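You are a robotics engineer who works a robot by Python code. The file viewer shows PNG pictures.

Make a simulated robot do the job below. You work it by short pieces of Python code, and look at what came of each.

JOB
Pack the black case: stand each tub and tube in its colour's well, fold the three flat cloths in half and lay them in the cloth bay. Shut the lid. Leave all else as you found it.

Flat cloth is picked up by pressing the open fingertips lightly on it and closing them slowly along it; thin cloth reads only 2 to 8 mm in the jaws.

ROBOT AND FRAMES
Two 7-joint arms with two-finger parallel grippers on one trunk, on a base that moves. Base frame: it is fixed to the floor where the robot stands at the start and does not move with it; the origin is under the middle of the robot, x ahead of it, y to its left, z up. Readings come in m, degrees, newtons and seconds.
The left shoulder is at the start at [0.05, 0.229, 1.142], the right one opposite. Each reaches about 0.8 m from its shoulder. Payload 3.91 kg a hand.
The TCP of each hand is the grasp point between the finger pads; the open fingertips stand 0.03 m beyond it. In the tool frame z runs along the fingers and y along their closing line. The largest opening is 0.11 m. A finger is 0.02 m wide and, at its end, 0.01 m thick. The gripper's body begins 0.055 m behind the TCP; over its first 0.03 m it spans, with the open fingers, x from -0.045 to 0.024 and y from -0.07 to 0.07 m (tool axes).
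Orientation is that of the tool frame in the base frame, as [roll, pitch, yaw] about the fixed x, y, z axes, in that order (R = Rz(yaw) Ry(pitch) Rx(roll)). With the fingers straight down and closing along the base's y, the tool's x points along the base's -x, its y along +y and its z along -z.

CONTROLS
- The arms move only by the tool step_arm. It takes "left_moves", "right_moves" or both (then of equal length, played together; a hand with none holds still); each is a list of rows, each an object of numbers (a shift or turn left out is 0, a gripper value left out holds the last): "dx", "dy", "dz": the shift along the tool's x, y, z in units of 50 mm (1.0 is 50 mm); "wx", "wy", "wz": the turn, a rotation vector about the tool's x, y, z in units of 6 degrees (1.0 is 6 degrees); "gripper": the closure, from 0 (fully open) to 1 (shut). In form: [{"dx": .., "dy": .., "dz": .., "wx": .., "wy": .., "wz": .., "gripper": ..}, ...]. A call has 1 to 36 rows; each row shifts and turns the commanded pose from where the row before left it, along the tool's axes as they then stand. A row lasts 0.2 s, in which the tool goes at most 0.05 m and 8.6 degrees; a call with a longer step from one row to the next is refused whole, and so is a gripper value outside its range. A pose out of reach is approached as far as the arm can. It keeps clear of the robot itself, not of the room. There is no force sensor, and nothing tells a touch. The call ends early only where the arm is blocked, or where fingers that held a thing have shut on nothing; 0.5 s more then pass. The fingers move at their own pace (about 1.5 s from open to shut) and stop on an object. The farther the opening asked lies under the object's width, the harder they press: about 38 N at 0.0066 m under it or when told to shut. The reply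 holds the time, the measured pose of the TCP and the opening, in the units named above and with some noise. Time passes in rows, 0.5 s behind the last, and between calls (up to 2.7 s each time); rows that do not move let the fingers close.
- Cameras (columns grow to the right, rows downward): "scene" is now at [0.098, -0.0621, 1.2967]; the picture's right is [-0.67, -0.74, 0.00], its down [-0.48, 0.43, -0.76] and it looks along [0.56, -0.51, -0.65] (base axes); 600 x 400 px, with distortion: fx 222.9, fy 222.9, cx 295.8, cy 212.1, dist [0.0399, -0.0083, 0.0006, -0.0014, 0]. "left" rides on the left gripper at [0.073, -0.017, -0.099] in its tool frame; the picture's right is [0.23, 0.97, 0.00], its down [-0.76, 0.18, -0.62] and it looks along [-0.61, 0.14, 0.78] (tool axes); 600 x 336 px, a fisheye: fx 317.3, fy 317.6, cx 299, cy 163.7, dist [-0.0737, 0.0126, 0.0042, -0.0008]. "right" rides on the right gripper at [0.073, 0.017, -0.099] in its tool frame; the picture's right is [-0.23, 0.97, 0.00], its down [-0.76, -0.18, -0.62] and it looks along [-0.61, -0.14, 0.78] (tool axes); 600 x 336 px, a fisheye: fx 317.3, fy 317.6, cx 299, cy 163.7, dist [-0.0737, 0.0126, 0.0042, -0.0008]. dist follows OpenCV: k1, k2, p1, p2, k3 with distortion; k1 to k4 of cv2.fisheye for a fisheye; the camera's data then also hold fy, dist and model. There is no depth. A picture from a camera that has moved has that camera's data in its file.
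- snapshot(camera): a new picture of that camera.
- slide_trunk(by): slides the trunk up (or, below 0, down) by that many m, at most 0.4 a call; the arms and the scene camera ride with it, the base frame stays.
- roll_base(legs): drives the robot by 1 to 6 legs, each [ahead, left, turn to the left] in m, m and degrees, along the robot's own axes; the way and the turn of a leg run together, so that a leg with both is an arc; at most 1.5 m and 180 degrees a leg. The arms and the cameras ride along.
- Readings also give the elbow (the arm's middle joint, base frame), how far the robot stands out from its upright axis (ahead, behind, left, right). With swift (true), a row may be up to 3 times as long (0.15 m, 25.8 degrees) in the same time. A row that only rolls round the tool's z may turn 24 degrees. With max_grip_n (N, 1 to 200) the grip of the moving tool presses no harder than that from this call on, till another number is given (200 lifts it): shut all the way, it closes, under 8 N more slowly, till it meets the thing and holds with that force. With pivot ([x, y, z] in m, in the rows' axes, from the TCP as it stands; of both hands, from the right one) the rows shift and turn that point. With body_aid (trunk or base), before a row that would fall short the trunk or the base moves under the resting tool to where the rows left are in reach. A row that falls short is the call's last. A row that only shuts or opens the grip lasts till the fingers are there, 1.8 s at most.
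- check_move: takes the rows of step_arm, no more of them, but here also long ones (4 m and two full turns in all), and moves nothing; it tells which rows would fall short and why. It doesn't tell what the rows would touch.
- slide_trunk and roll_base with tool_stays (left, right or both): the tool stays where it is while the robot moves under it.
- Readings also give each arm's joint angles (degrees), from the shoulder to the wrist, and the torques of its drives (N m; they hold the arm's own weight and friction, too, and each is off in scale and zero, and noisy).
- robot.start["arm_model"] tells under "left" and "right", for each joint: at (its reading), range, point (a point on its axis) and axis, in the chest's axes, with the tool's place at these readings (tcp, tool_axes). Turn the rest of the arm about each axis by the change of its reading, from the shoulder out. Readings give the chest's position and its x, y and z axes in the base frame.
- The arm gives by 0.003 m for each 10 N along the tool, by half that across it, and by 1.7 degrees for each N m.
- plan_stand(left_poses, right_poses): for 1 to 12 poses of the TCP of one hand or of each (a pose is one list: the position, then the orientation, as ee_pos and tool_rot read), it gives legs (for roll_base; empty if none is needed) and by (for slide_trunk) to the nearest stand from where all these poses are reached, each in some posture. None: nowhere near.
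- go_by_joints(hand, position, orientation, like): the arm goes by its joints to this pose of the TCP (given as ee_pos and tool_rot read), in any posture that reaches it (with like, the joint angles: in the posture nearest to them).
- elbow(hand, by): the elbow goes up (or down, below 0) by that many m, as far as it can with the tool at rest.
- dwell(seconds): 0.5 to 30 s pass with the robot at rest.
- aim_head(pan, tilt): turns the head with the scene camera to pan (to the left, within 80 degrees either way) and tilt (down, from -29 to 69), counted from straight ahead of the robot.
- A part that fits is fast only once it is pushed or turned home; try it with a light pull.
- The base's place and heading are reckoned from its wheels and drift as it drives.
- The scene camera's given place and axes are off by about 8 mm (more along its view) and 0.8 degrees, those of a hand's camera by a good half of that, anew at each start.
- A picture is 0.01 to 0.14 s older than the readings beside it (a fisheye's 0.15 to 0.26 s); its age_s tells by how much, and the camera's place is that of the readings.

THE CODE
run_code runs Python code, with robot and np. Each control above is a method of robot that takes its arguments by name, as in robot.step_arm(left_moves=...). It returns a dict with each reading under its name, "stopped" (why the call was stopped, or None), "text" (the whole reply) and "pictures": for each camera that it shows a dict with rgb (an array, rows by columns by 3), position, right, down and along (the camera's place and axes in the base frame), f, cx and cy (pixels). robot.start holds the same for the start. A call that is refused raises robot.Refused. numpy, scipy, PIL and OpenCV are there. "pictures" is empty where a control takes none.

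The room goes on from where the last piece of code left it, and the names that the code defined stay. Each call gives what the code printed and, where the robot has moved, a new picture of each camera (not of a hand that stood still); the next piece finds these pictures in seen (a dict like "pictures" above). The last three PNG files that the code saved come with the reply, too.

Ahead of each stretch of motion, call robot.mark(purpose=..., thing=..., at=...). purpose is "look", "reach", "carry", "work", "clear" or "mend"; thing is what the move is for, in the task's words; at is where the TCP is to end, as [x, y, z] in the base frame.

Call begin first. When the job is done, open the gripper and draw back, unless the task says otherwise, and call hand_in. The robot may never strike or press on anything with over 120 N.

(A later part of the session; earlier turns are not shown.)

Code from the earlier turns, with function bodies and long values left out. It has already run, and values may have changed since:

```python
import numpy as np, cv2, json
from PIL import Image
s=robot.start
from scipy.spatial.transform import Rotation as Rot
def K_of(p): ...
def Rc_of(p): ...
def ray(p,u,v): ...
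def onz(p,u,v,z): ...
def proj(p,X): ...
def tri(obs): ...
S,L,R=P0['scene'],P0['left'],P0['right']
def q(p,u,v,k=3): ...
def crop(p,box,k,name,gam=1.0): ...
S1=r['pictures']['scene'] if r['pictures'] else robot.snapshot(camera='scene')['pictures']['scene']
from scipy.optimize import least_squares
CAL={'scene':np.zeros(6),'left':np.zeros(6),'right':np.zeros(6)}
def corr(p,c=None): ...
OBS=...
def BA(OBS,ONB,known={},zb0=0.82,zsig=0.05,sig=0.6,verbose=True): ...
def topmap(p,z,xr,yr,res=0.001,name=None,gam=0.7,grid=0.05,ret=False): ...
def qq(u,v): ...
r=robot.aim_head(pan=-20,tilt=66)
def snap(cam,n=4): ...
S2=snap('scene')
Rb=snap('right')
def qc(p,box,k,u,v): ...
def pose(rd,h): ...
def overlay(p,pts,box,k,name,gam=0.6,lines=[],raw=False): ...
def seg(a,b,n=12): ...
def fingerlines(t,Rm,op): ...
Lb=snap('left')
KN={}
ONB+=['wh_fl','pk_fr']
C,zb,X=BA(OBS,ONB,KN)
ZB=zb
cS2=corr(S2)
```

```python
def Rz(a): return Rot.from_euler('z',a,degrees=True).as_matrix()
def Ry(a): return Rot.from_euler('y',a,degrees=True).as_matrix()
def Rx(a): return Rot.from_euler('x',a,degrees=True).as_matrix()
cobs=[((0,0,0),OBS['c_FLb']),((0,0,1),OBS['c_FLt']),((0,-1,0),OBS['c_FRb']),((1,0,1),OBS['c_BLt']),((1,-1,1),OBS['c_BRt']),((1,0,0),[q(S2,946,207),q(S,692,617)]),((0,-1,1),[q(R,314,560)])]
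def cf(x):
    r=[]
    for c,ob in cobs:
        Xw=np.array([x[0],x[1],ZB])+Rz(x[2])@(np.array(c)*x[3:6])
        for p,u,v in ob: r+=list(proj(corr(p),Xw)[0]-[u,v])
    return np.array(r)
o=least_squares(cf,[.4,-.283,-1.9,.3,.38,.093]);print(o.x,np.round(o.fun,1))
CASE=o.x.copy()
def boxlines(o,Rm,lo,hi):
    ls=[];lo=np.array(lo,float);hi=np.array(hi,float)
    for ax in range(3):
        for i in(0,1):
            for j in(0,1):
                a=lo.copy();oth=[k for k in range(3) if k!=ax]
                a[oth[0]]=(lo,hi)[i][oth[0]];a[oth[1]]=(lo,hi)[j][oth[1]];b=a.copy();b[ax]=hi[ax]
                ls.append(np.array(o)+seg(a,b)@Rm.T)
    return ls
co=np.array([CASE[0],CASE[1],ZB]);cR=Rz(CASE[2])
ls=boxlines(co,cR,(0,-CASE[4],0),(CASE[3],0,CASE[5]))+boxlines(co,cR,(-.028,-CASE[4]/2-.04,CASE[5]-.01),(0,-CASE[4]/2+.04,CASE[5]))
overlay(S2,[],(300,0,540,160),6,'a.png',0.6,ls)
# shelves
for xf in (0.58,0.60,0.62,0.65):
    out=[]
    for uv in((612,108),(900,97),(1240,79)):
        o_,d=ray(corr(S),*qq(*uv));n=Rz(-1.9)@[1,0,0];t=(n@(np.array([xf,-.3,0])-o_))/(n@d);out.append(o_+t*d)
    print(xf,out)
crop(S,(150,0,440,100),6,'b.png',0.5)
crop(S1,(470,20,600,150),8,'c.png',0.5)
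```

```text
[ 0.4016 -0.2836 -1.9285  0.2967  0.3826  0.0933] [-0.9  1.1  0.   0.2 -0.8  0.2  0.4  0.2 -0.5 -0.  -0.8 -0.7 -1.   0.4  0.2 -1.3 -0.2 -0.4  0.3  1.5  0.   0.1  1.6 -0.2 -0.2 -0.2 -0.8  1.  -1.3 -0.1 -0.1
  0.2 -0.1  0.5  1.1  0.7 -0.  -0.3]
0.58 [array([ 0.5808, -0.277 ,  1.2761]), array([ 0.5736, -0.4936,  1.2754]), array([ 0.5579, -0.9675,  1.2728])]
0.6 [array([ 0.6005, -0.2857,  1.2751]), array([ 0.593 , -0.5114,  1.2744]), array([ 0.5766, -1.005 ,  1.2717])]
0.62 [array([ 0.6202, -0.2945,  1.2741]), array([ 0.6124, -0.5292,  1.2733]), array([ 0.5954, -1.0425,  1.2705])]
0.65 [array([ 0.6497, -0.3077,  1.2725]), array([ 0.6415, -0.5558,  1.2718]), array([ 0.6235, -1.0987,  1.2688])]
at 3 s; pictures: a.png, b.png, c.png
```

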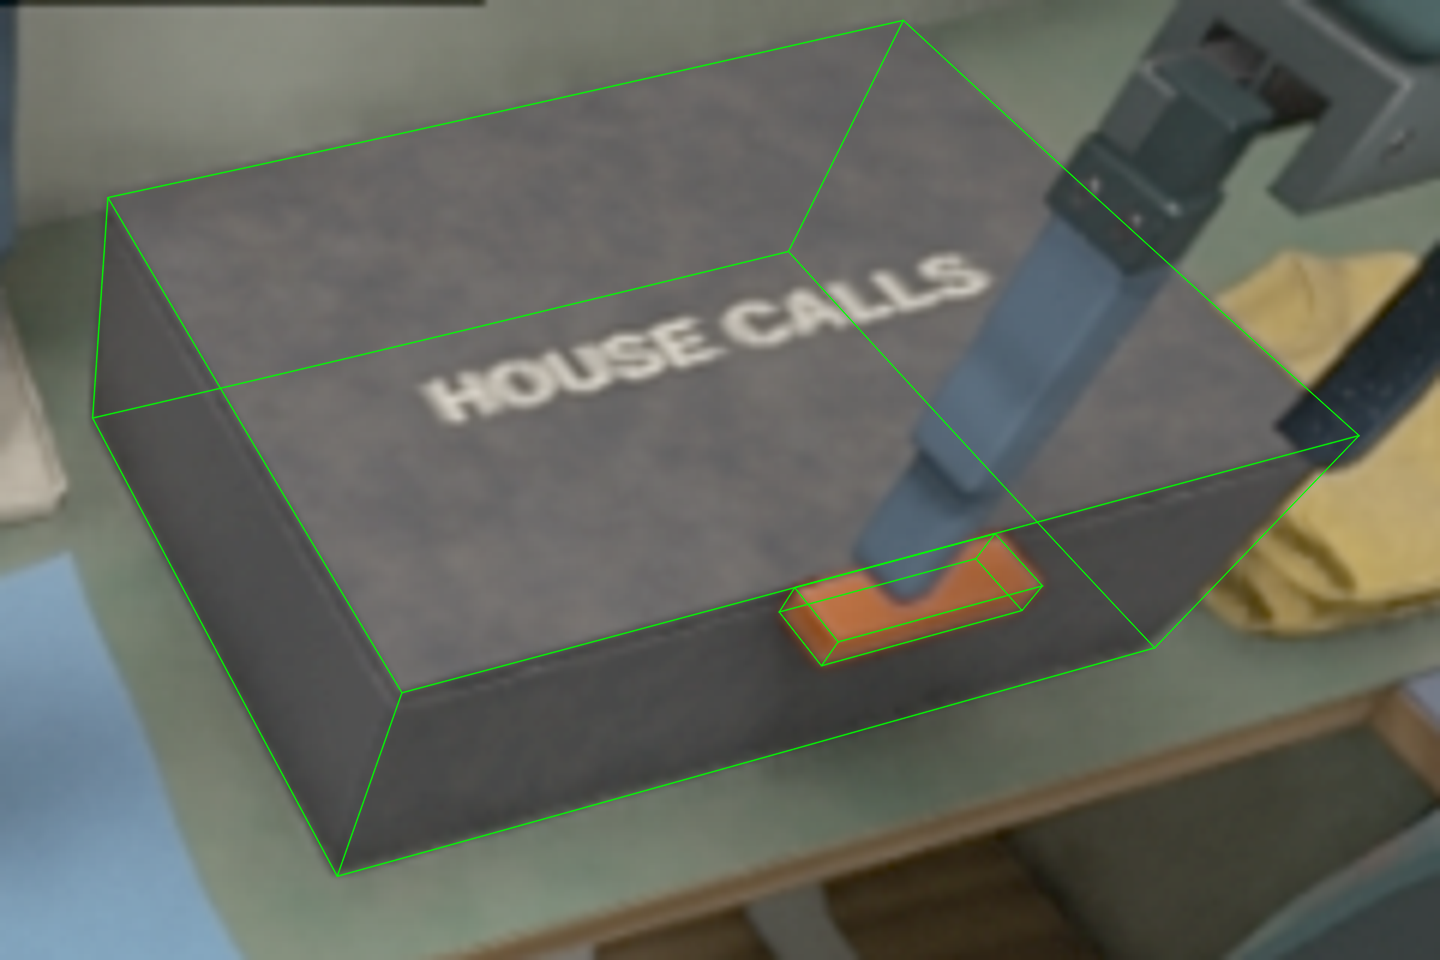

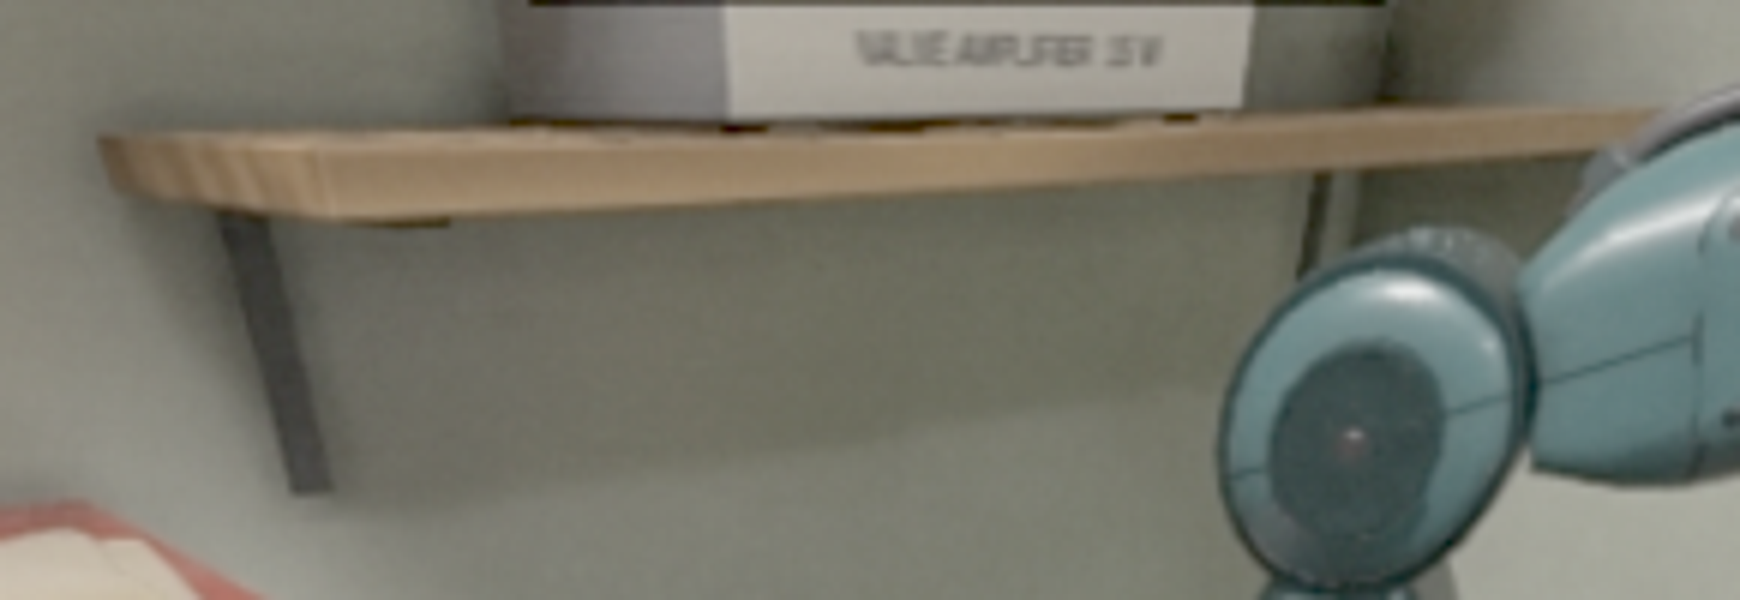

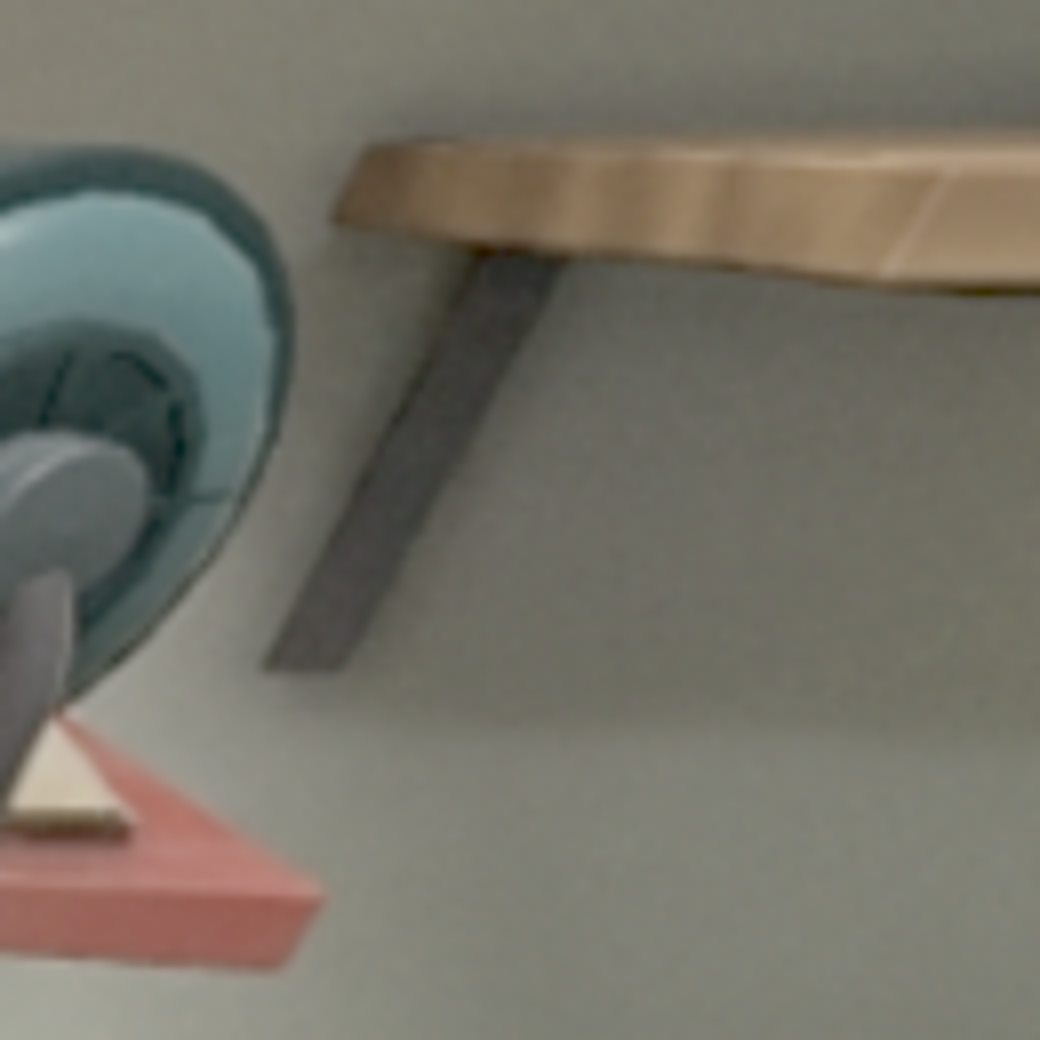

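```python
from scipy.spatial.transform import Slerp
ST={'rd':r}; CMD={h:pose(s,h) for h in('left','right')}; GR={'left':0.,'right':0.}
def cur(h): return pose(ST['rd'],h)
def ang(A,B): return np.degrees(Rot.from_matrix(A.T@B).magnitude())
def W(p,R=None,g=None,v=0.04,w=7.,n=0): return dict(p=np.array(p,float),R=R,g=g,v=v,w=w,n=n)
def samples(h,wps,start=None,sm=2.0,g0=None):
    p0,R0=start if start is not None else CMD[h]; g0=GR[h] if g0 is None else g0
    T=[0.];Ps=[p0];Rs=[R0];Gs=[g0]
    for w in wps:
        R1=Rs[-1] if w['R'] is None else w['R'];g1=Gs[-1] if w['g'] is None else w['g']
        dt=max(np.linalg.norm(w['p']-Ps[-1])/w['v'],ang(Rs[-1],R1)/w['w'],w['n'],1e-3)
        T.append(T[-1]+dt);Ps.append(w['p']);Rs.append(R1);Gs.append(g1)
    T=np.array(T);Ps=np.array(Ps);sl=Slerp(T,Rot.from_matrix(np.array(Rs)))
    N=int(np.ceil(T[-1]+sm-1e-6));out=[]
    for k in range(1,N+1):
        t=k*(T[-1]+sm)/N;ts=np.clip(t-np.linspace(0,sm,15),0,T[-1])
        out.append((np.array([np.interp(ts,T,Ps[:,i]).mean() for i in range(3)]),sl(ts).mean().as_matrix(),float(np.interp(ts,T,Gs).mean())))
    return out
def to_rows(smp,start,g0):
    p,Rm=start;rows=[];gl=g0
    for p1,R1,g in smp:
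        d=Rm.T@(p1-p)/0.05;w=np.degrees(Rot.from_matrix(Rm.T@R1).as_rotvec())/6
        row=dict(dx=d[0],dy=d[1],dz=d[2],wx=w[0],wy=w[1],wz=w[2]);row={k:round(float(v),5) for k,v in row.items()}
        if abs(g-gl)>1e-6: row['gripper']=round(float(min(1,max(0,g))),4);gl=g
        rows.append(row);p,Rm=p1,R1
    return rows
def show(hs=('left','right')):
    rd=ST['rd']
    for h in hs:
        p,Rm=cur(h);print(h,p,rd[h+'_tool_rot'],'op',rd[h+'_opening'],'q',rd[h+'_joint angles'],'elb',rd[h+'_elbow'],'| err mm',np.round((p-CMD[h][0])*1000,1),round(ang(Rm,CMD[h][1]),2))
    print('t',rd['clock'],'chest',rd['chest position'],'stopped',rd['stopped'])
def play(SM,quiet=False,**kw):
    n=max(len(v) for v in SM.values())
    SM={h:list(v)+[v[-1]]*(n-len(v)) for h,v in SM.items()}
    nc=int(np.ceil(n/36));m=int(np.ceil(n/nc))
    for i in range(0,n,m):
        a={h+'_moves':to_rows(v[i:i+m],CMD[h],GR[h]) for h,v in SM.items()}
        rd=robot.step_arm(**a,**kw);ST['rd']=rd
        for h,v in SM.items():
            e=v[i:i+m][-1];CMD[h]=(e[0],e[1]);GR[h]=e[2]
        if rd['stopped']:
            print('STOPPED',rd['stopped']);print(rd['text'][:600])
            for h in SM: print('wanted',CMD[h][0]);CMD[h]=cur(h)
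            show(SM.keys());raise RuntimeError('stopped')
    if not quiet: show(SM.keys())
    return rd
def go(h,wps,sm=2.0,**kw): return play({h:samples(h,wps,sm=sm)},**kw)
def check(h,smp):
    k=int(np.ceil(len(smp)/36));sub=smp[::-1][::k][::-1]
    rd=robot.check_move(**{h+'_moves':to_rows(sub,CMD[h],GR[h])});return rd['text']
def g_of(op): return 1-op/0.11
RD=np.diag([-1.,1,-1])
def Rt(tilt=0,yaw=0): return Rz(yaw)@Ry(-tilt)@RD   # tilt: fingers swing forward from straight down
# lid geometry
HINGE=co+cR@[CASE[3],-CASE[4]/2,CASE[5]-0.005]; RPIV=CASE[3]+0.0205
def lidpose(th,tilt,hinge=None,rp=None,yaw=None):
    hinge=HINGE if hinge is None else hinge;rp=RPIV if rp is None else rp;yaw=CASE[2] if yaw is None else yaw
    piv=hinge+Rz(yaw)@[-rp*np.cos(np.radians(th)),0,rp*np.sin(np.radians(th))]
    Rm=Rt(tilt,yaw);return piv-0.020*Rm[:,2],Rm
for t0 in(60,75,90):
    p0,R0=lidpose(0,t0)
    wps=[W(p0-0.05*R0[:,2]+[0,0,0.02],R0),W(p0,R0)]+[W(*lidpose(th,t0+(108-t0)*min(1,th/80))) for th in range(10,101,10)]
    print(t0,p0,check('right',samples('right',wps)))
```

```text
60 [ 0.3573 -0.4736  0.9184] every row is in reach
75 [ 0.3553 -0.4735  0.9136] every row is in reach
90 [ 0.3546 -0.4735  0.9084] every row is in reach
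at 3 s; pictures: scene
```

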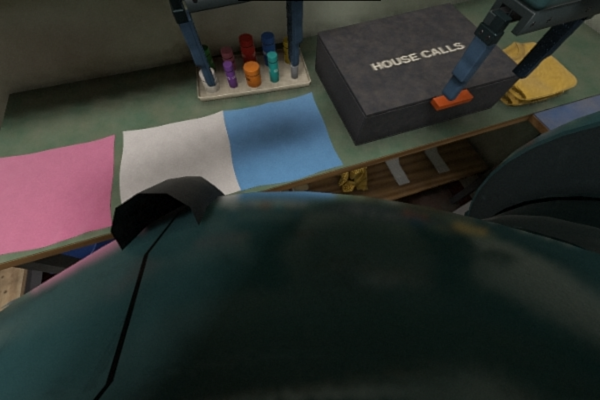

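```python
p0,R0=lidpose(0,80)
pre=p0-0.035*R0[:,2]
robot.mark(purpose="reach",thing="the lid's orange tab",at=p0.tolist())
ST['rd']=robot.aim_head(pan=-33,tilt=30)
go('right',[W(pre+[-0.02,0,0.03],Rt(70,CASE[2]),g=g_of(0.106)),W(pre,R0,v=0.02)])
S3=snap('scene');R3=snap('right')
ls=boxlines(co,cR,(0,-CASE[4],0),(CASE[3],0,CASE[5]))+boxlines(co,cR,(-.028,-CASE[4]/2-.04,CASE[5]-.01),(0,-CASE[4]/2+.04,CASE[5]))
overlay(R3,[],(0,0,600,336),3,'a.png',0.6,ls+fingerlines(*cur('right'),ST['rd']['right_opening']))
overlay(S3,[],(220,170,460,330),6,'b.png',0.6,ls+fingerlines(*cur('right'),ST['rd']['right_opening']));
```

```text
right [ 0.3206 -0.4717  0.918 ] [-180.0, 80.0, 177.9] op 0.107 q [115.9, 141.9, -139.0, 125.6, 17.9, 2.5, 36.0] elb [-0.156, -0.4299, 1.0251] | err mm [0.1 0.6 0. ] 0.17
t 7.8 chest [0.0001, -0.0001, 1.1416] stopped None
at 8 s; pictures: scene, right, a.png, b.png
```

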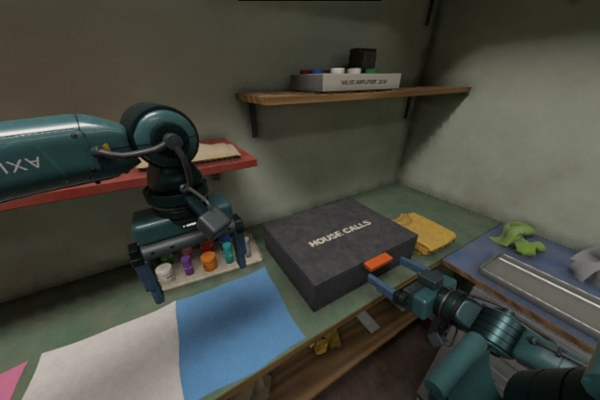

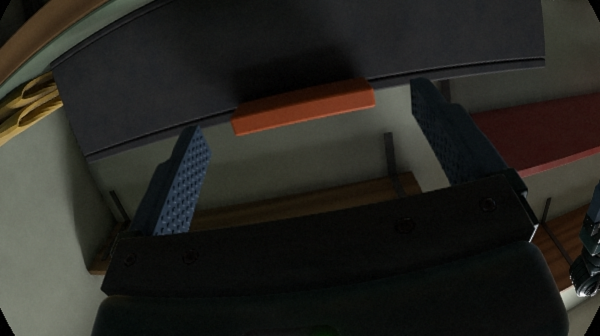

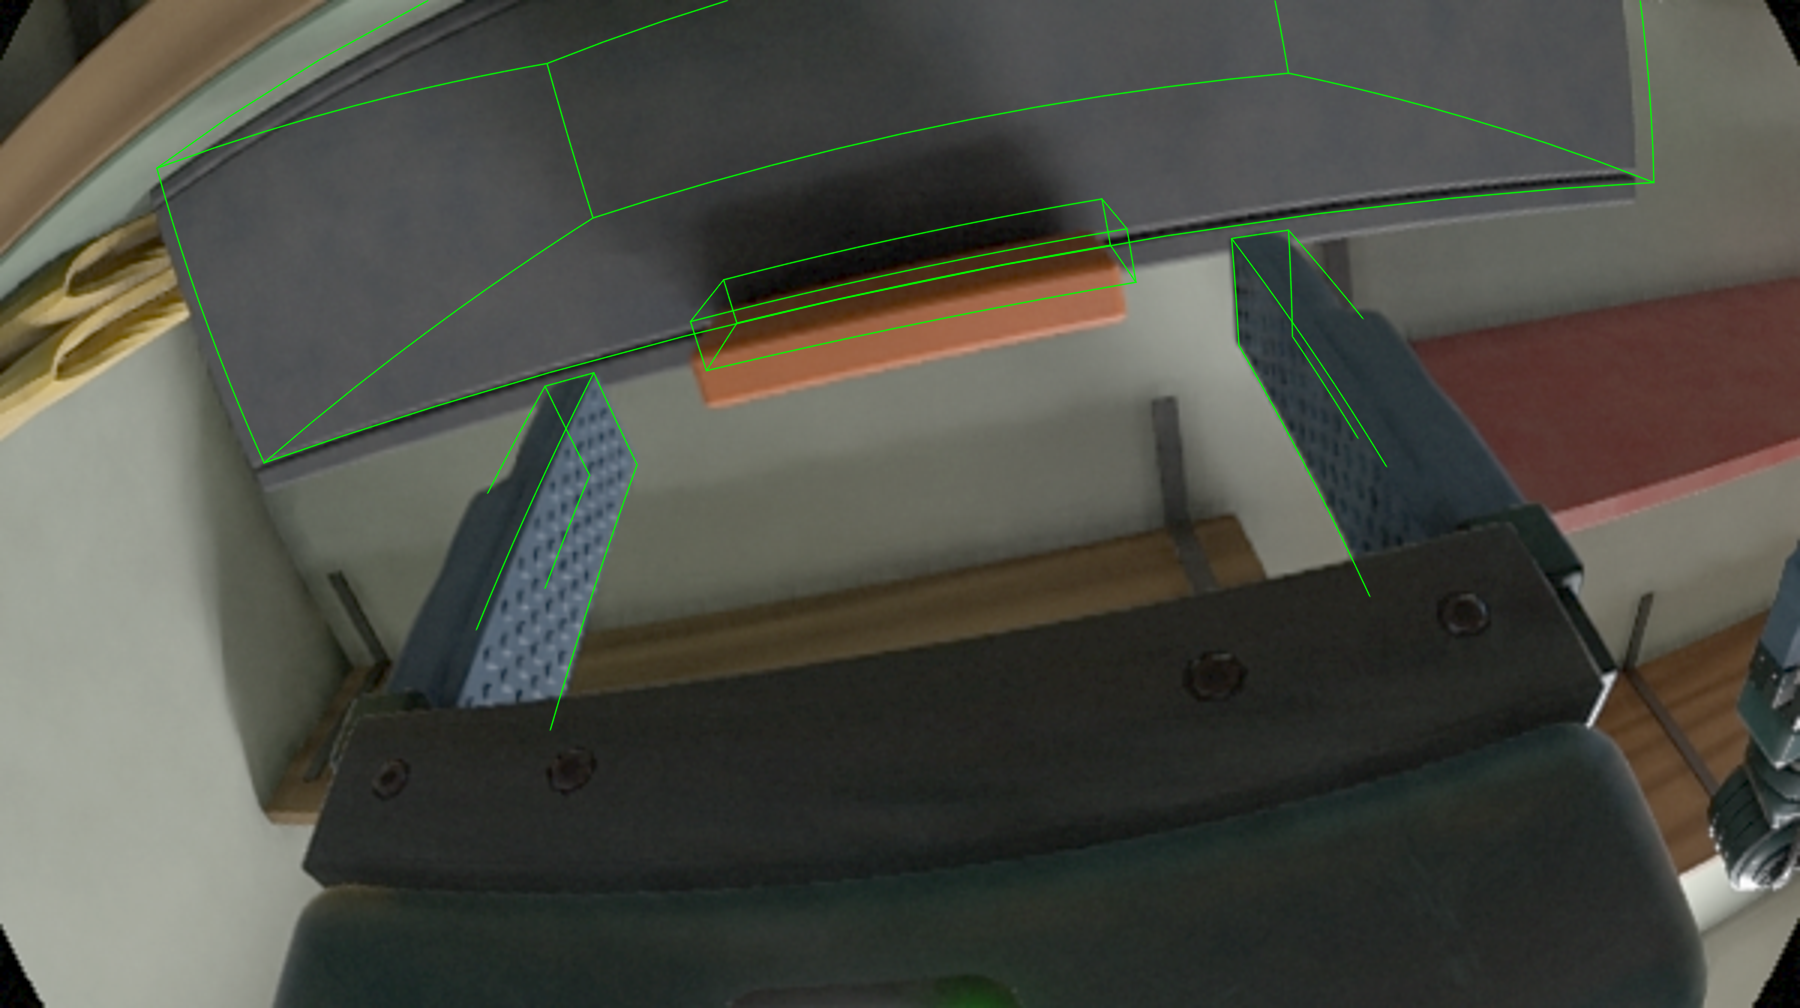

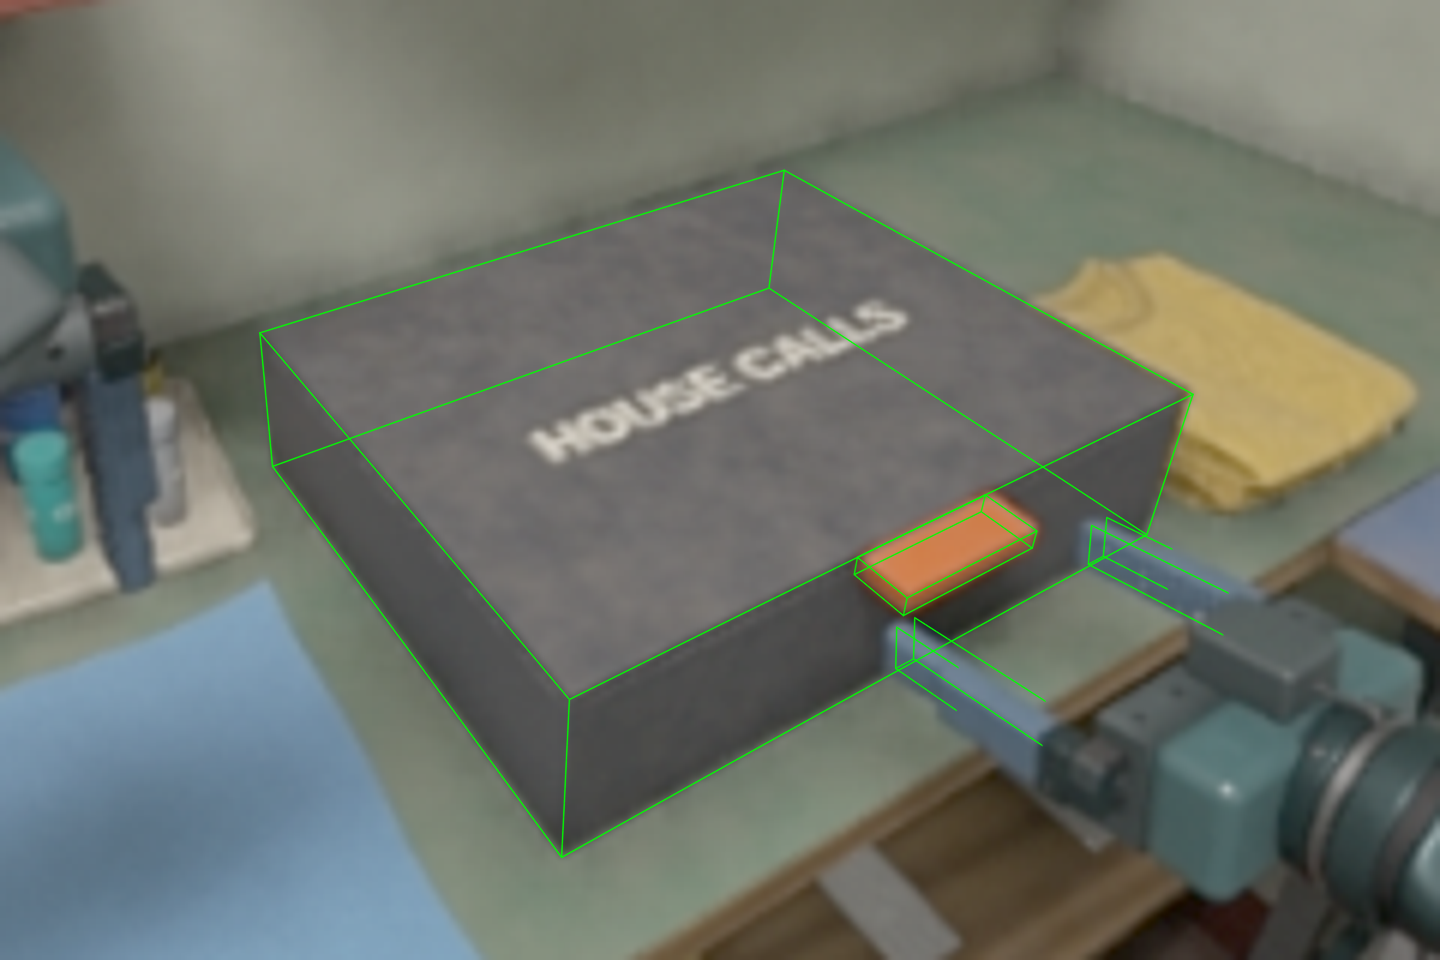

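```python
Wd,Hc=CASE[4],CASE[5]
def fit_case(p,obs,verbose=True,rs=0.008):
    pc=corr(p);c0=co+cR@[0,-Wd/2,Hc]
    def f(x):
        r=[]
        for c,uv in obs:
            Xw=c0+x[:3]+Rot.from_rotvec(x[3:6]).as_matrix()@(co+cR@np.array(c)-c0)
            r+=list((proj(pc,Xw)[0]-qq(*uv))/0.7)
        return np.array(r+list(x[3:6]/rs))
    o=least_squares(f,np.zeros(6))
    if verbose: print(o.x[:3],np.degrees(o.x[3:]),np.round(o.fun*.7,1))
    return o.x
obs=[((0,-Wd,Hc),(267,491)),((0,0,Hc),(1636,199)),((0,-Wd,0),(152,191)),((-.028,-Wd/2-.04,Hc),(707,408)),((-.028,-Wd/2+.04,Hc),(1126,317)),((-.028,-Wd/2-.04,Hc-.01),(692,357)),((-.028,-Wd/2+.04,Hc-.01),(1117,265)),((0,-Wd/2+.04,Hc-.01),(1093,231))]
dx=fit_case(R3,obs)
crop(R3,(215,60,395,150),9,'a.png',0.5)
```

```text
[ 0.0014 -0.0028  0.0069] [-0.1274  0.2556 -0.8733] [-0.4 -0.8  0.4  1.1  0.5  1.9 -0.  -1.   0.1 -0.2 -0.4  0.1  0.3 -0.1 -0.2 -0.3 -0.2  0.4 -1.3]
at 8 s; pictures: a.png
```

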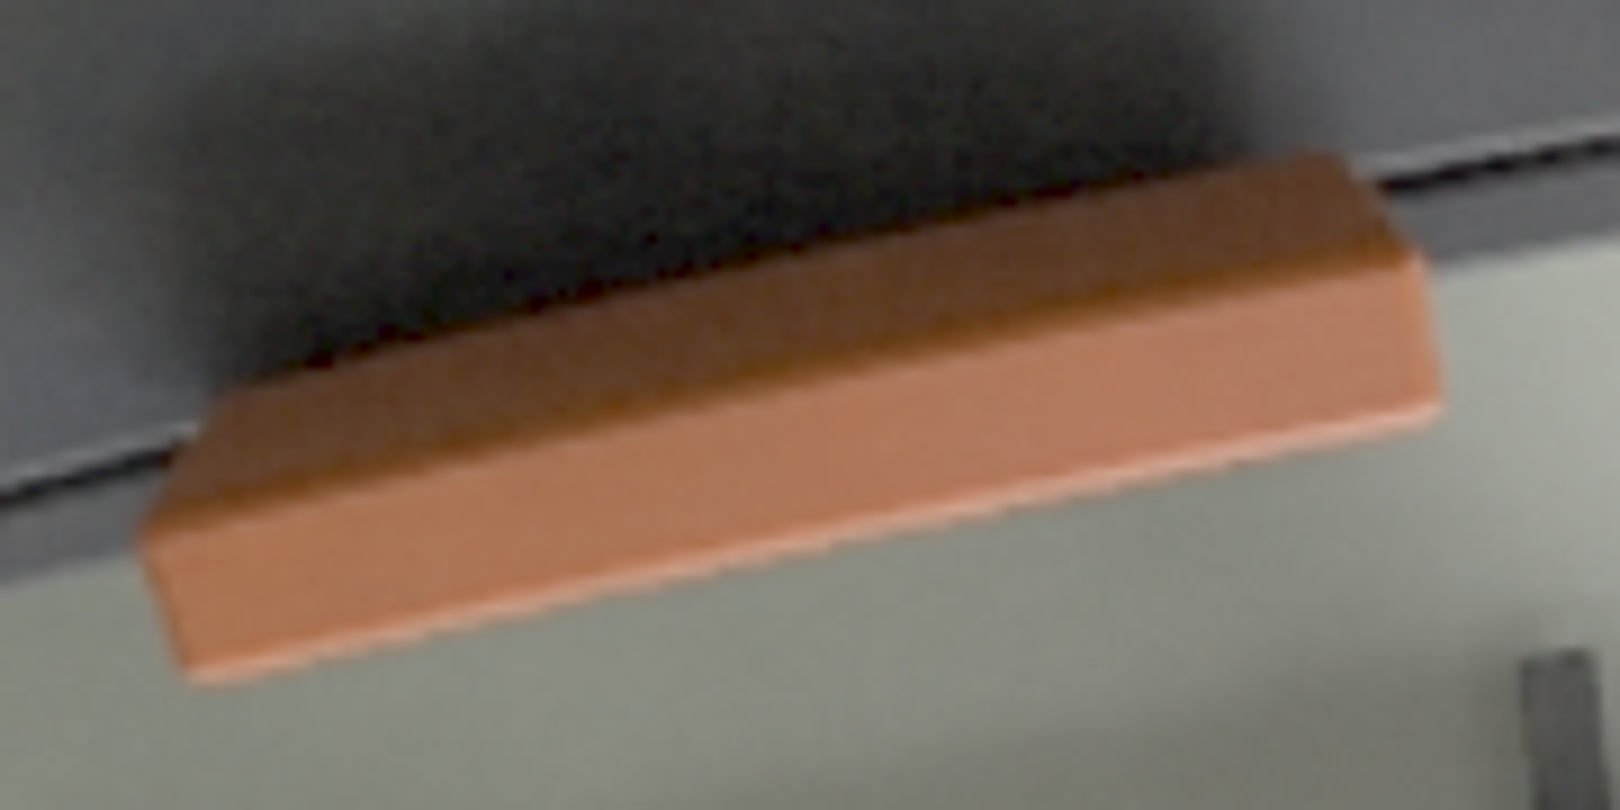

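```python
HINGE1=HINGE+np.array([0.0012,-0.0028,0.0065])
p0,R0=lidpose(0,80,HINGE1)
robot.mark(purpose="reach",thing="the lid's orange tab",at=p0.tolist())
go('right',[W(p0-0.018*R0[:,2],R0,v=0.015,g=g_of(0.098)),W(p0,R0,v=0.012)],sm=1.5,quiet=True)
def grip(h,g,n=1,**kw):
    hs=[h] if isinstance(h,str) else h
    return play({k:[(CMD[k][0],CMD[k][1],g)]*n for k in hs},**kw)
grip('right',1.0,max_grip_n=12)
R4=snap('right');S4=snap('scene')
crop(R4,(150,40,480,240),5,'a.png',0.5);crop(S4,(340,230,440,310),12,'b.png',0.6)
```

```text
right [ 0.3565 -0.4751  0.9185] [180.0, 80.0, 178.0] op 0.0801 q [123.3, 137.5, -142.3, 122.6, 18.4, -1.9, 36.3] elb [-0.125, -0.4478, 1.0069] | err mm [0.4 1.2 0.1] 0.07
t 10.7 chest [0.0003, 0.0001, 1.1416] stopped None
at 11 s; pictures: scene, right, a.png, b.png
```

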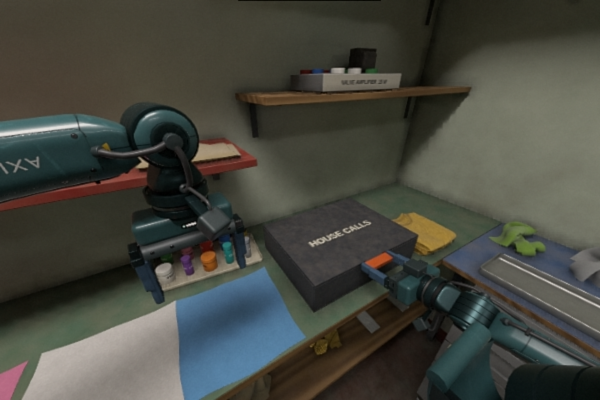

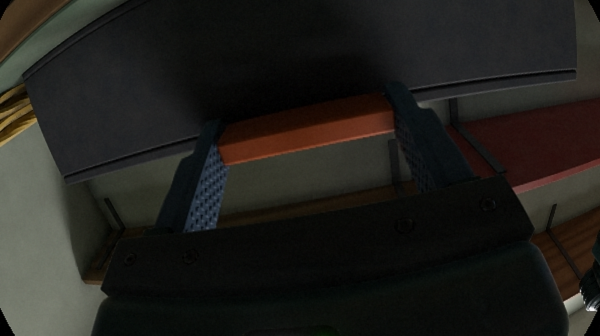

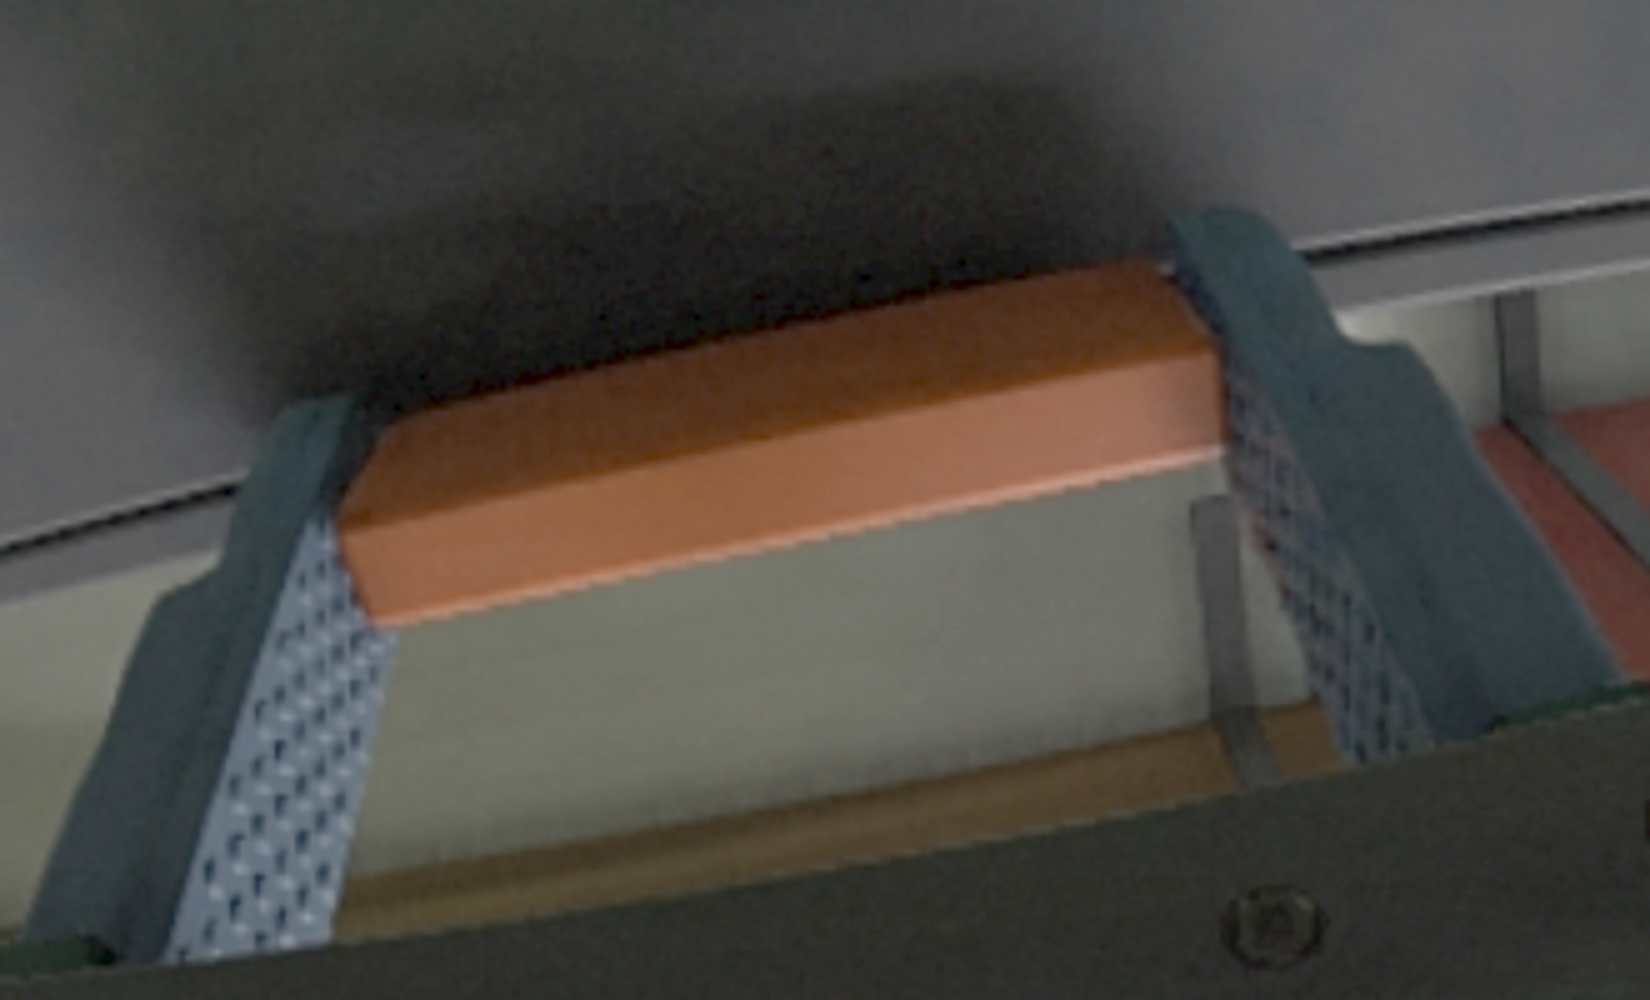

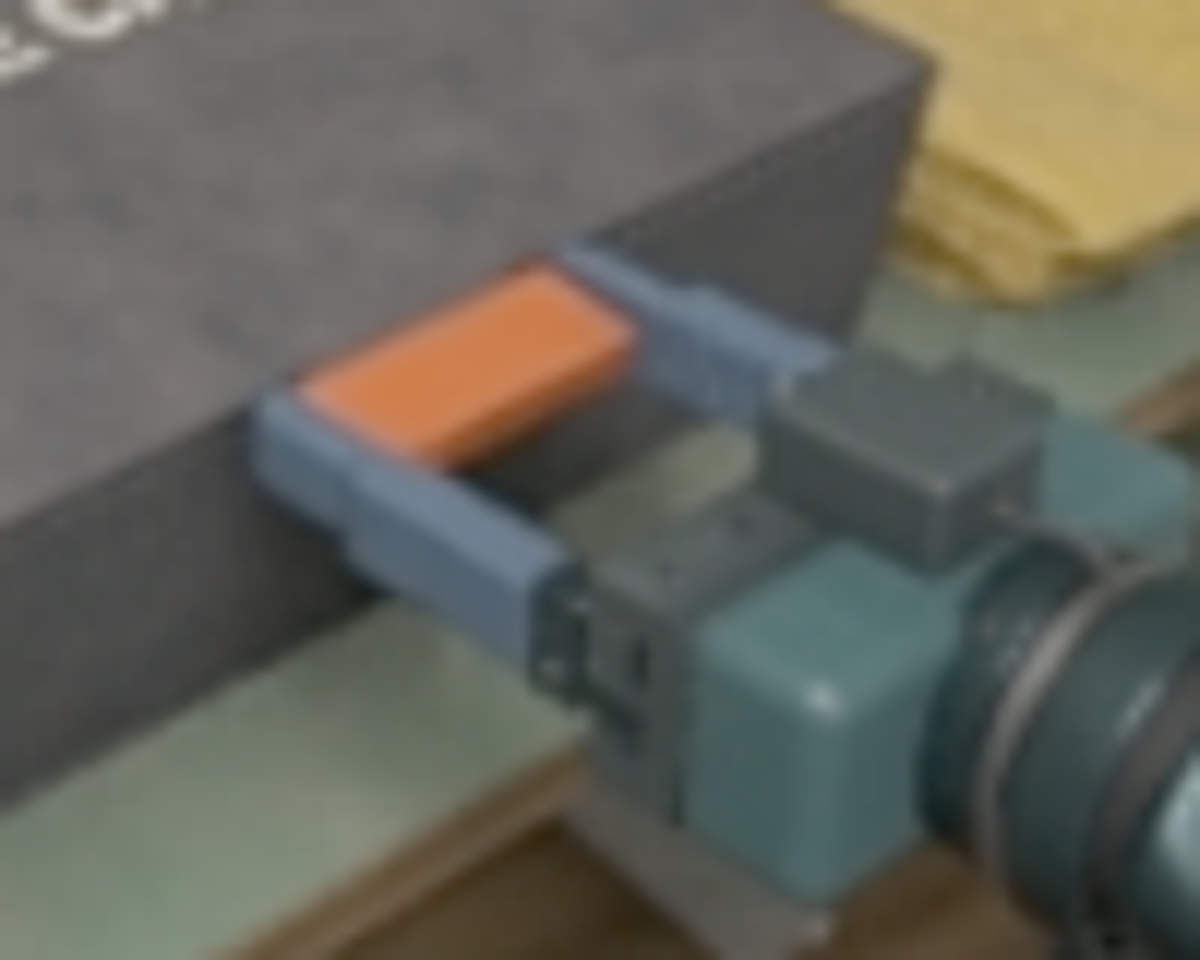

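```python
def tl(th): return 80+(106-80)*min(1,th/80)
robot.mark(purpose="work",thing="the case's lid",at=lidpose(98,tl(98),HINGE1)[0].tolist())
go('right',[W(*lidpose(th,tl(th),HINGE1),v=0.025) for th in range(3,46,3)])
R5=snap('right');S5=snap('scene')
def lidlines(th):
    Rl=cR@Ry(th);h=HINGE
    return boxlines(h,Rl,(-CASE[3],-Wd/2,0),(0,Wd/2,.005))+boxlines(h,Rl,(-CASE[3]-.028,-.04,-.005),(-CASE[3],.04,.005))+boxlines(co,cR,(0,-Wd,0),(CASE[3],0,Hc-.005))
crop(R5,(0,0,600,336),3,'a.png',0.5);overlay(S5,[],(230,110,460,320),6,'b.png',0.6,lidlines(45));
```

```text
right [ 0.4462 -0.4775  1.1382] [3.7, 85.5, 1.7] op 0.0801 q [135.2, 116.7, -125.1, 124.5, 25.9, -18.1, 49.9] elb [-0.03, -0.5131, 1.045] | err mm [-2.6  1.9  0.5] 0.33
t 13.6 chest [-0.0005, 0.0004, 1.1415] stopped None
at 14 s; pictures: scene, right, a.png, b.png
```

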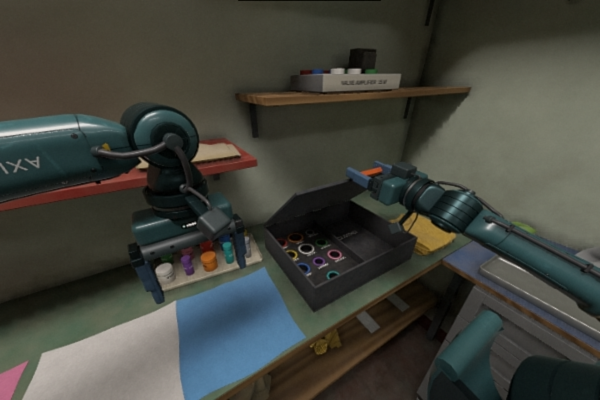

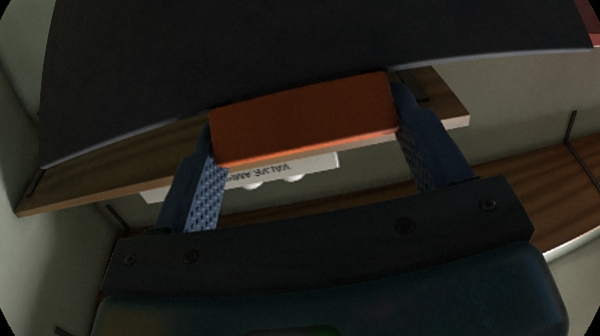

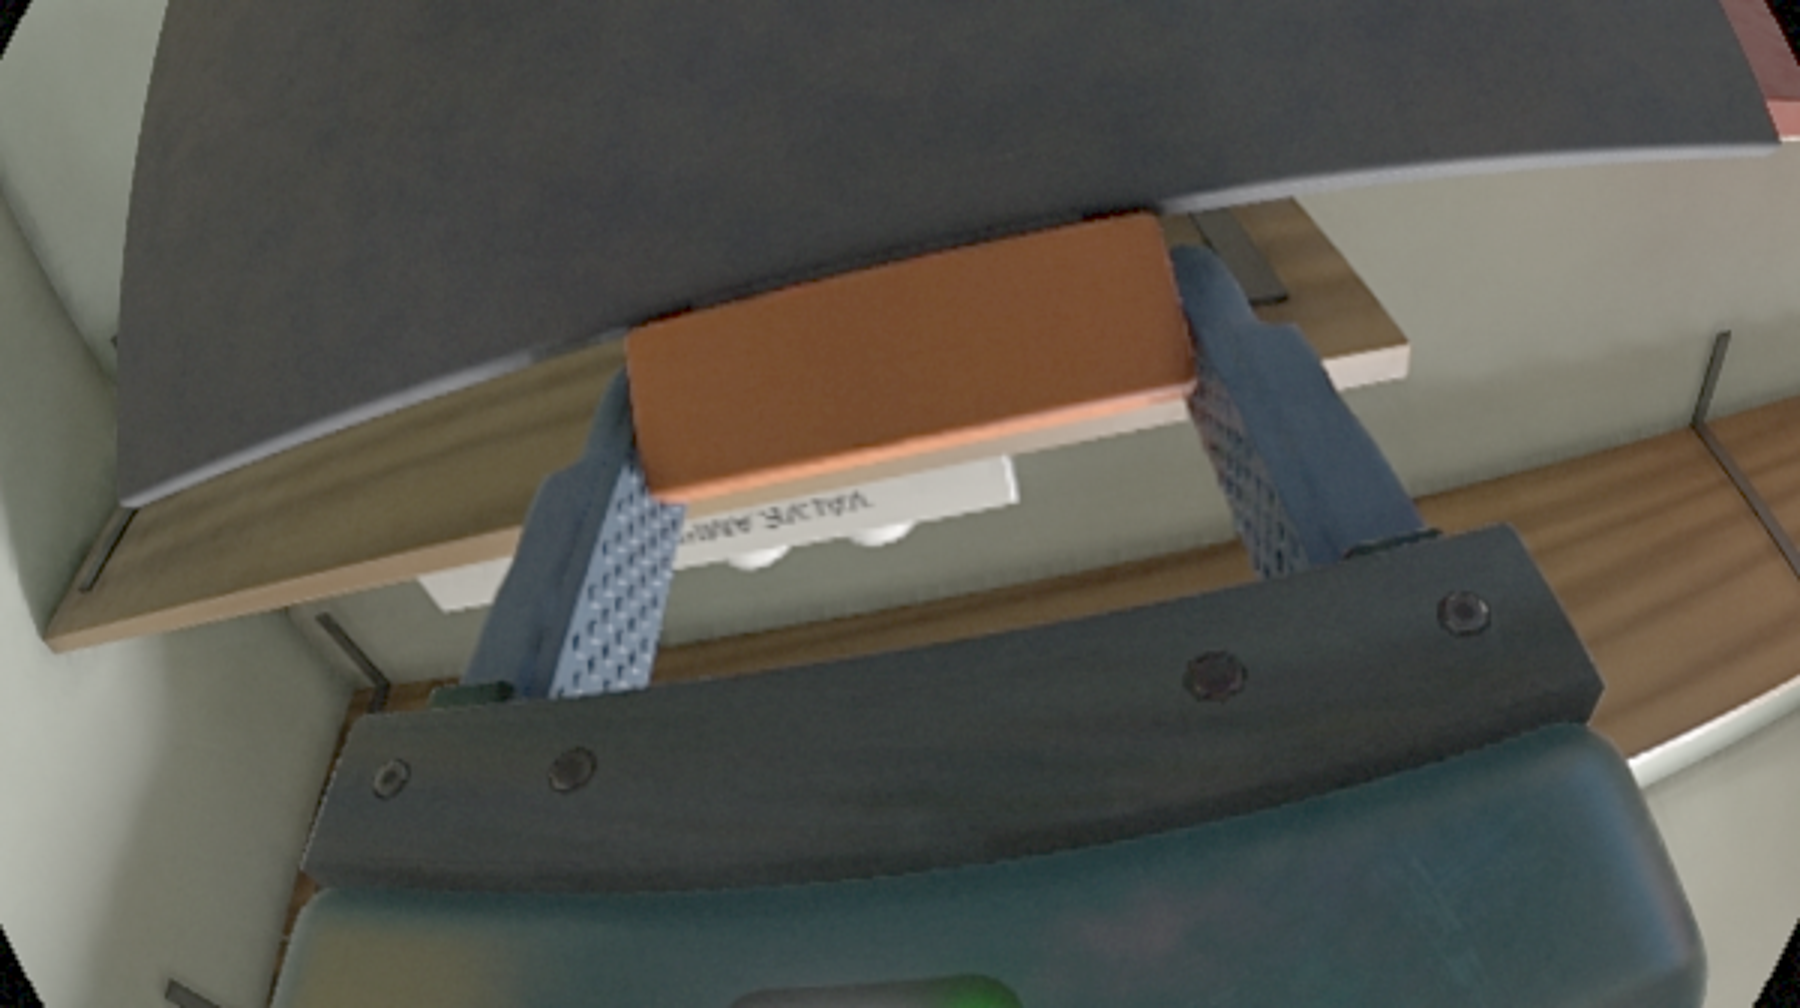

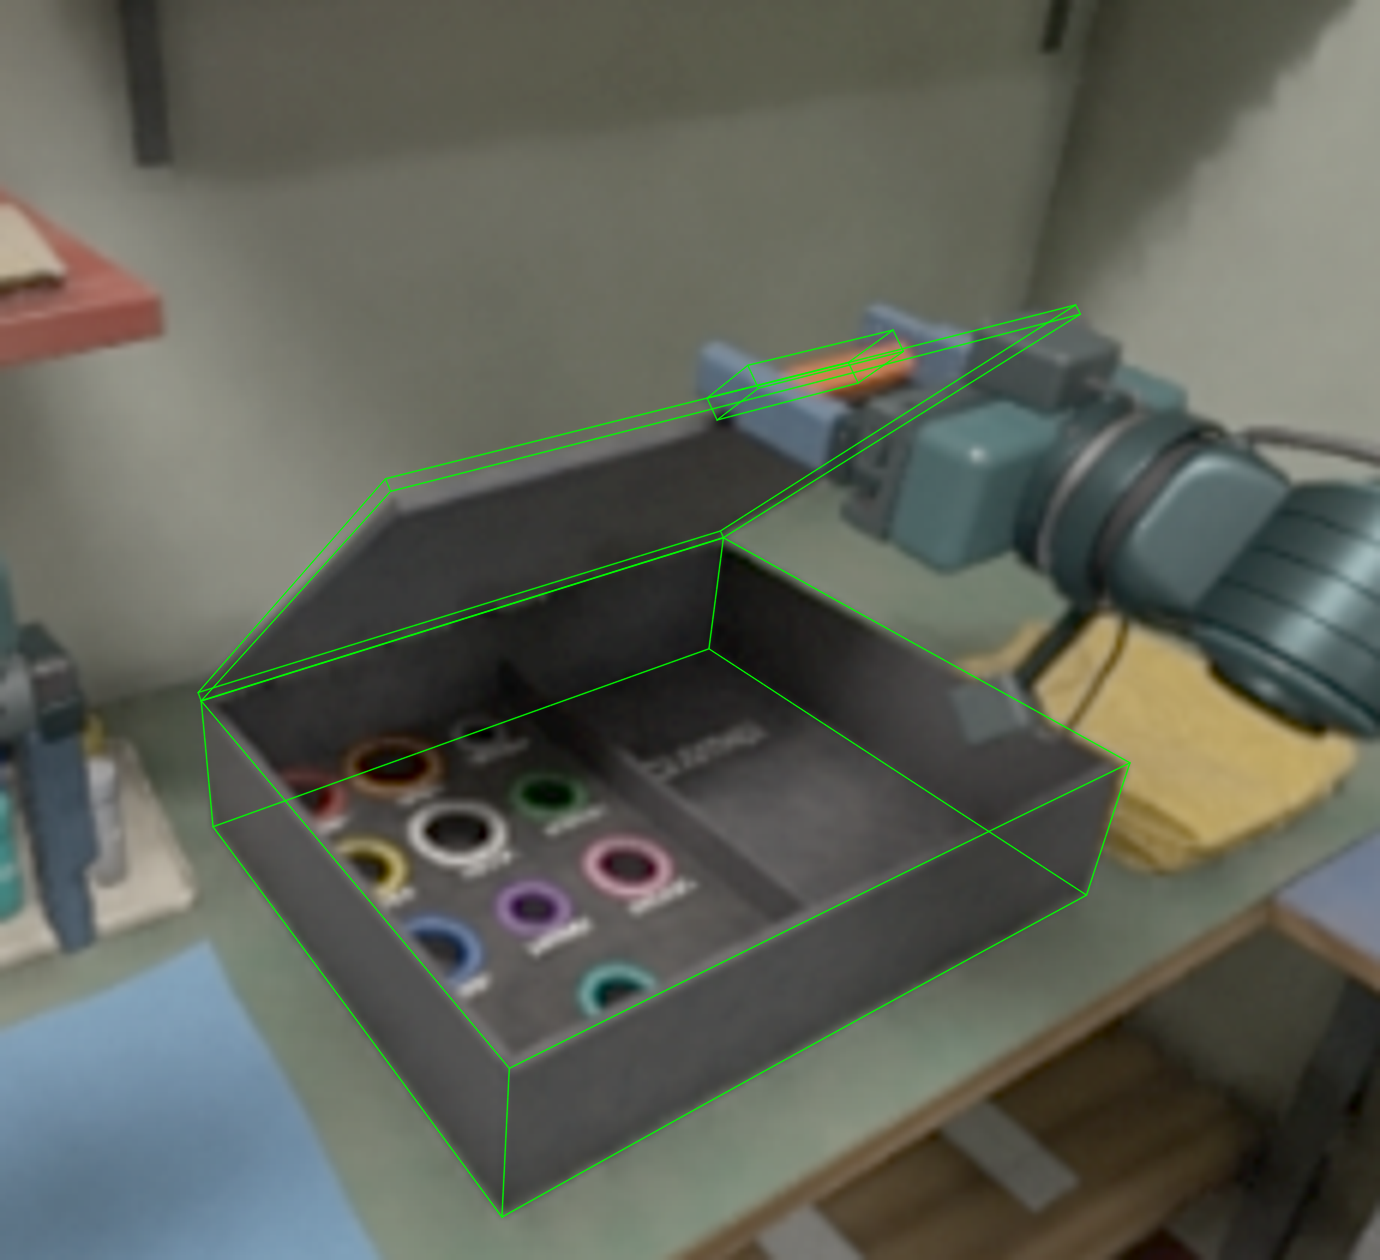

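```python
def fit_lid(p,obs,th0,k=3):
    pc=corr(p);t,Rm=cur('right')
    def f(x):
        Rl=cR@Ry(x[3])@Rot.from_rotvec([x[4],0,x[5]]).as_matrix();r=[]
        for c,uv in obs: r+=list((proj(pc,x[:3]+Rl@np.array(c))[0]-qq(*uv))/0.7)
        return np.array(r+[x[4]/.01,x[5]/.01,(x[3]-th0)/2])
    o=least_squares(f,list(t+Rm[:,2]*.02)+[th0,0,0]);x=o.x
    Rl=cR@Ry(x[3]);piv=x[:3]+Rl@[-.0205,0,0]
    print('lid edge mid',x[:3],'th',x[3],'pivot in tool',Rm.T@(piv-t),'tab tip in tool',Rm.T@(x[:3]+Rl@[-.028,0,0]-t),np.round(o.fun*.7,1))
    return x,piv
x5,piv5=fit_lid(R5,[((0,.04,-.005),(1157,211)),((0,-.04,-.005),(625,333)),((-.028,.04,-.005),(1197,378)),((-.028,-.04,-.005),(650,492)),((0,Wd/2,0),(1778,143)),((0,-Wd/2,0),(118,500))],43.5)
print('radius',np.linalg.norm((piv5-HINGE1)[[0,2]]),RPIV)
print(tri([(corr(R5),*qq(1409,344)),(corr(S),*qq(612,108)),(corr(S1),*qq(1742,166))]))
print(tri([(corr(R5),*qq(1409,375)),(corr(S),*qq(606,72))]))
print(ST['rd']['right_joint torques'])
```

```text
lid edge mid [ 0.4737 -0.4787  1.1225] th 43.10704236609527 pivot in tool [ 0.0026 -0.0003  0.0124] tab tip in tool [-0.0029 -0.0002  0.0074] [-2.2 -4.   0.3 -4.6  0.7  2.6  0.3  2.5 -0.3  2.5  1.7  2.4  1.1 -0.8 -0.1]
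radius 0.3223606280527479 0.31724300007710704
(array([ 0.6352, -0.3061,  1.275 ]), [0.0062, 0.0048, 0.0027])
(array([ 0.6354, -0.3057,  1.2932]), [0.0039, 0.0039])
[3.03, -8.16, 5.27, -1.02, -0.46, 0.03, -0.17]
at 14 s; pictures: none, as the robot has not moved
```

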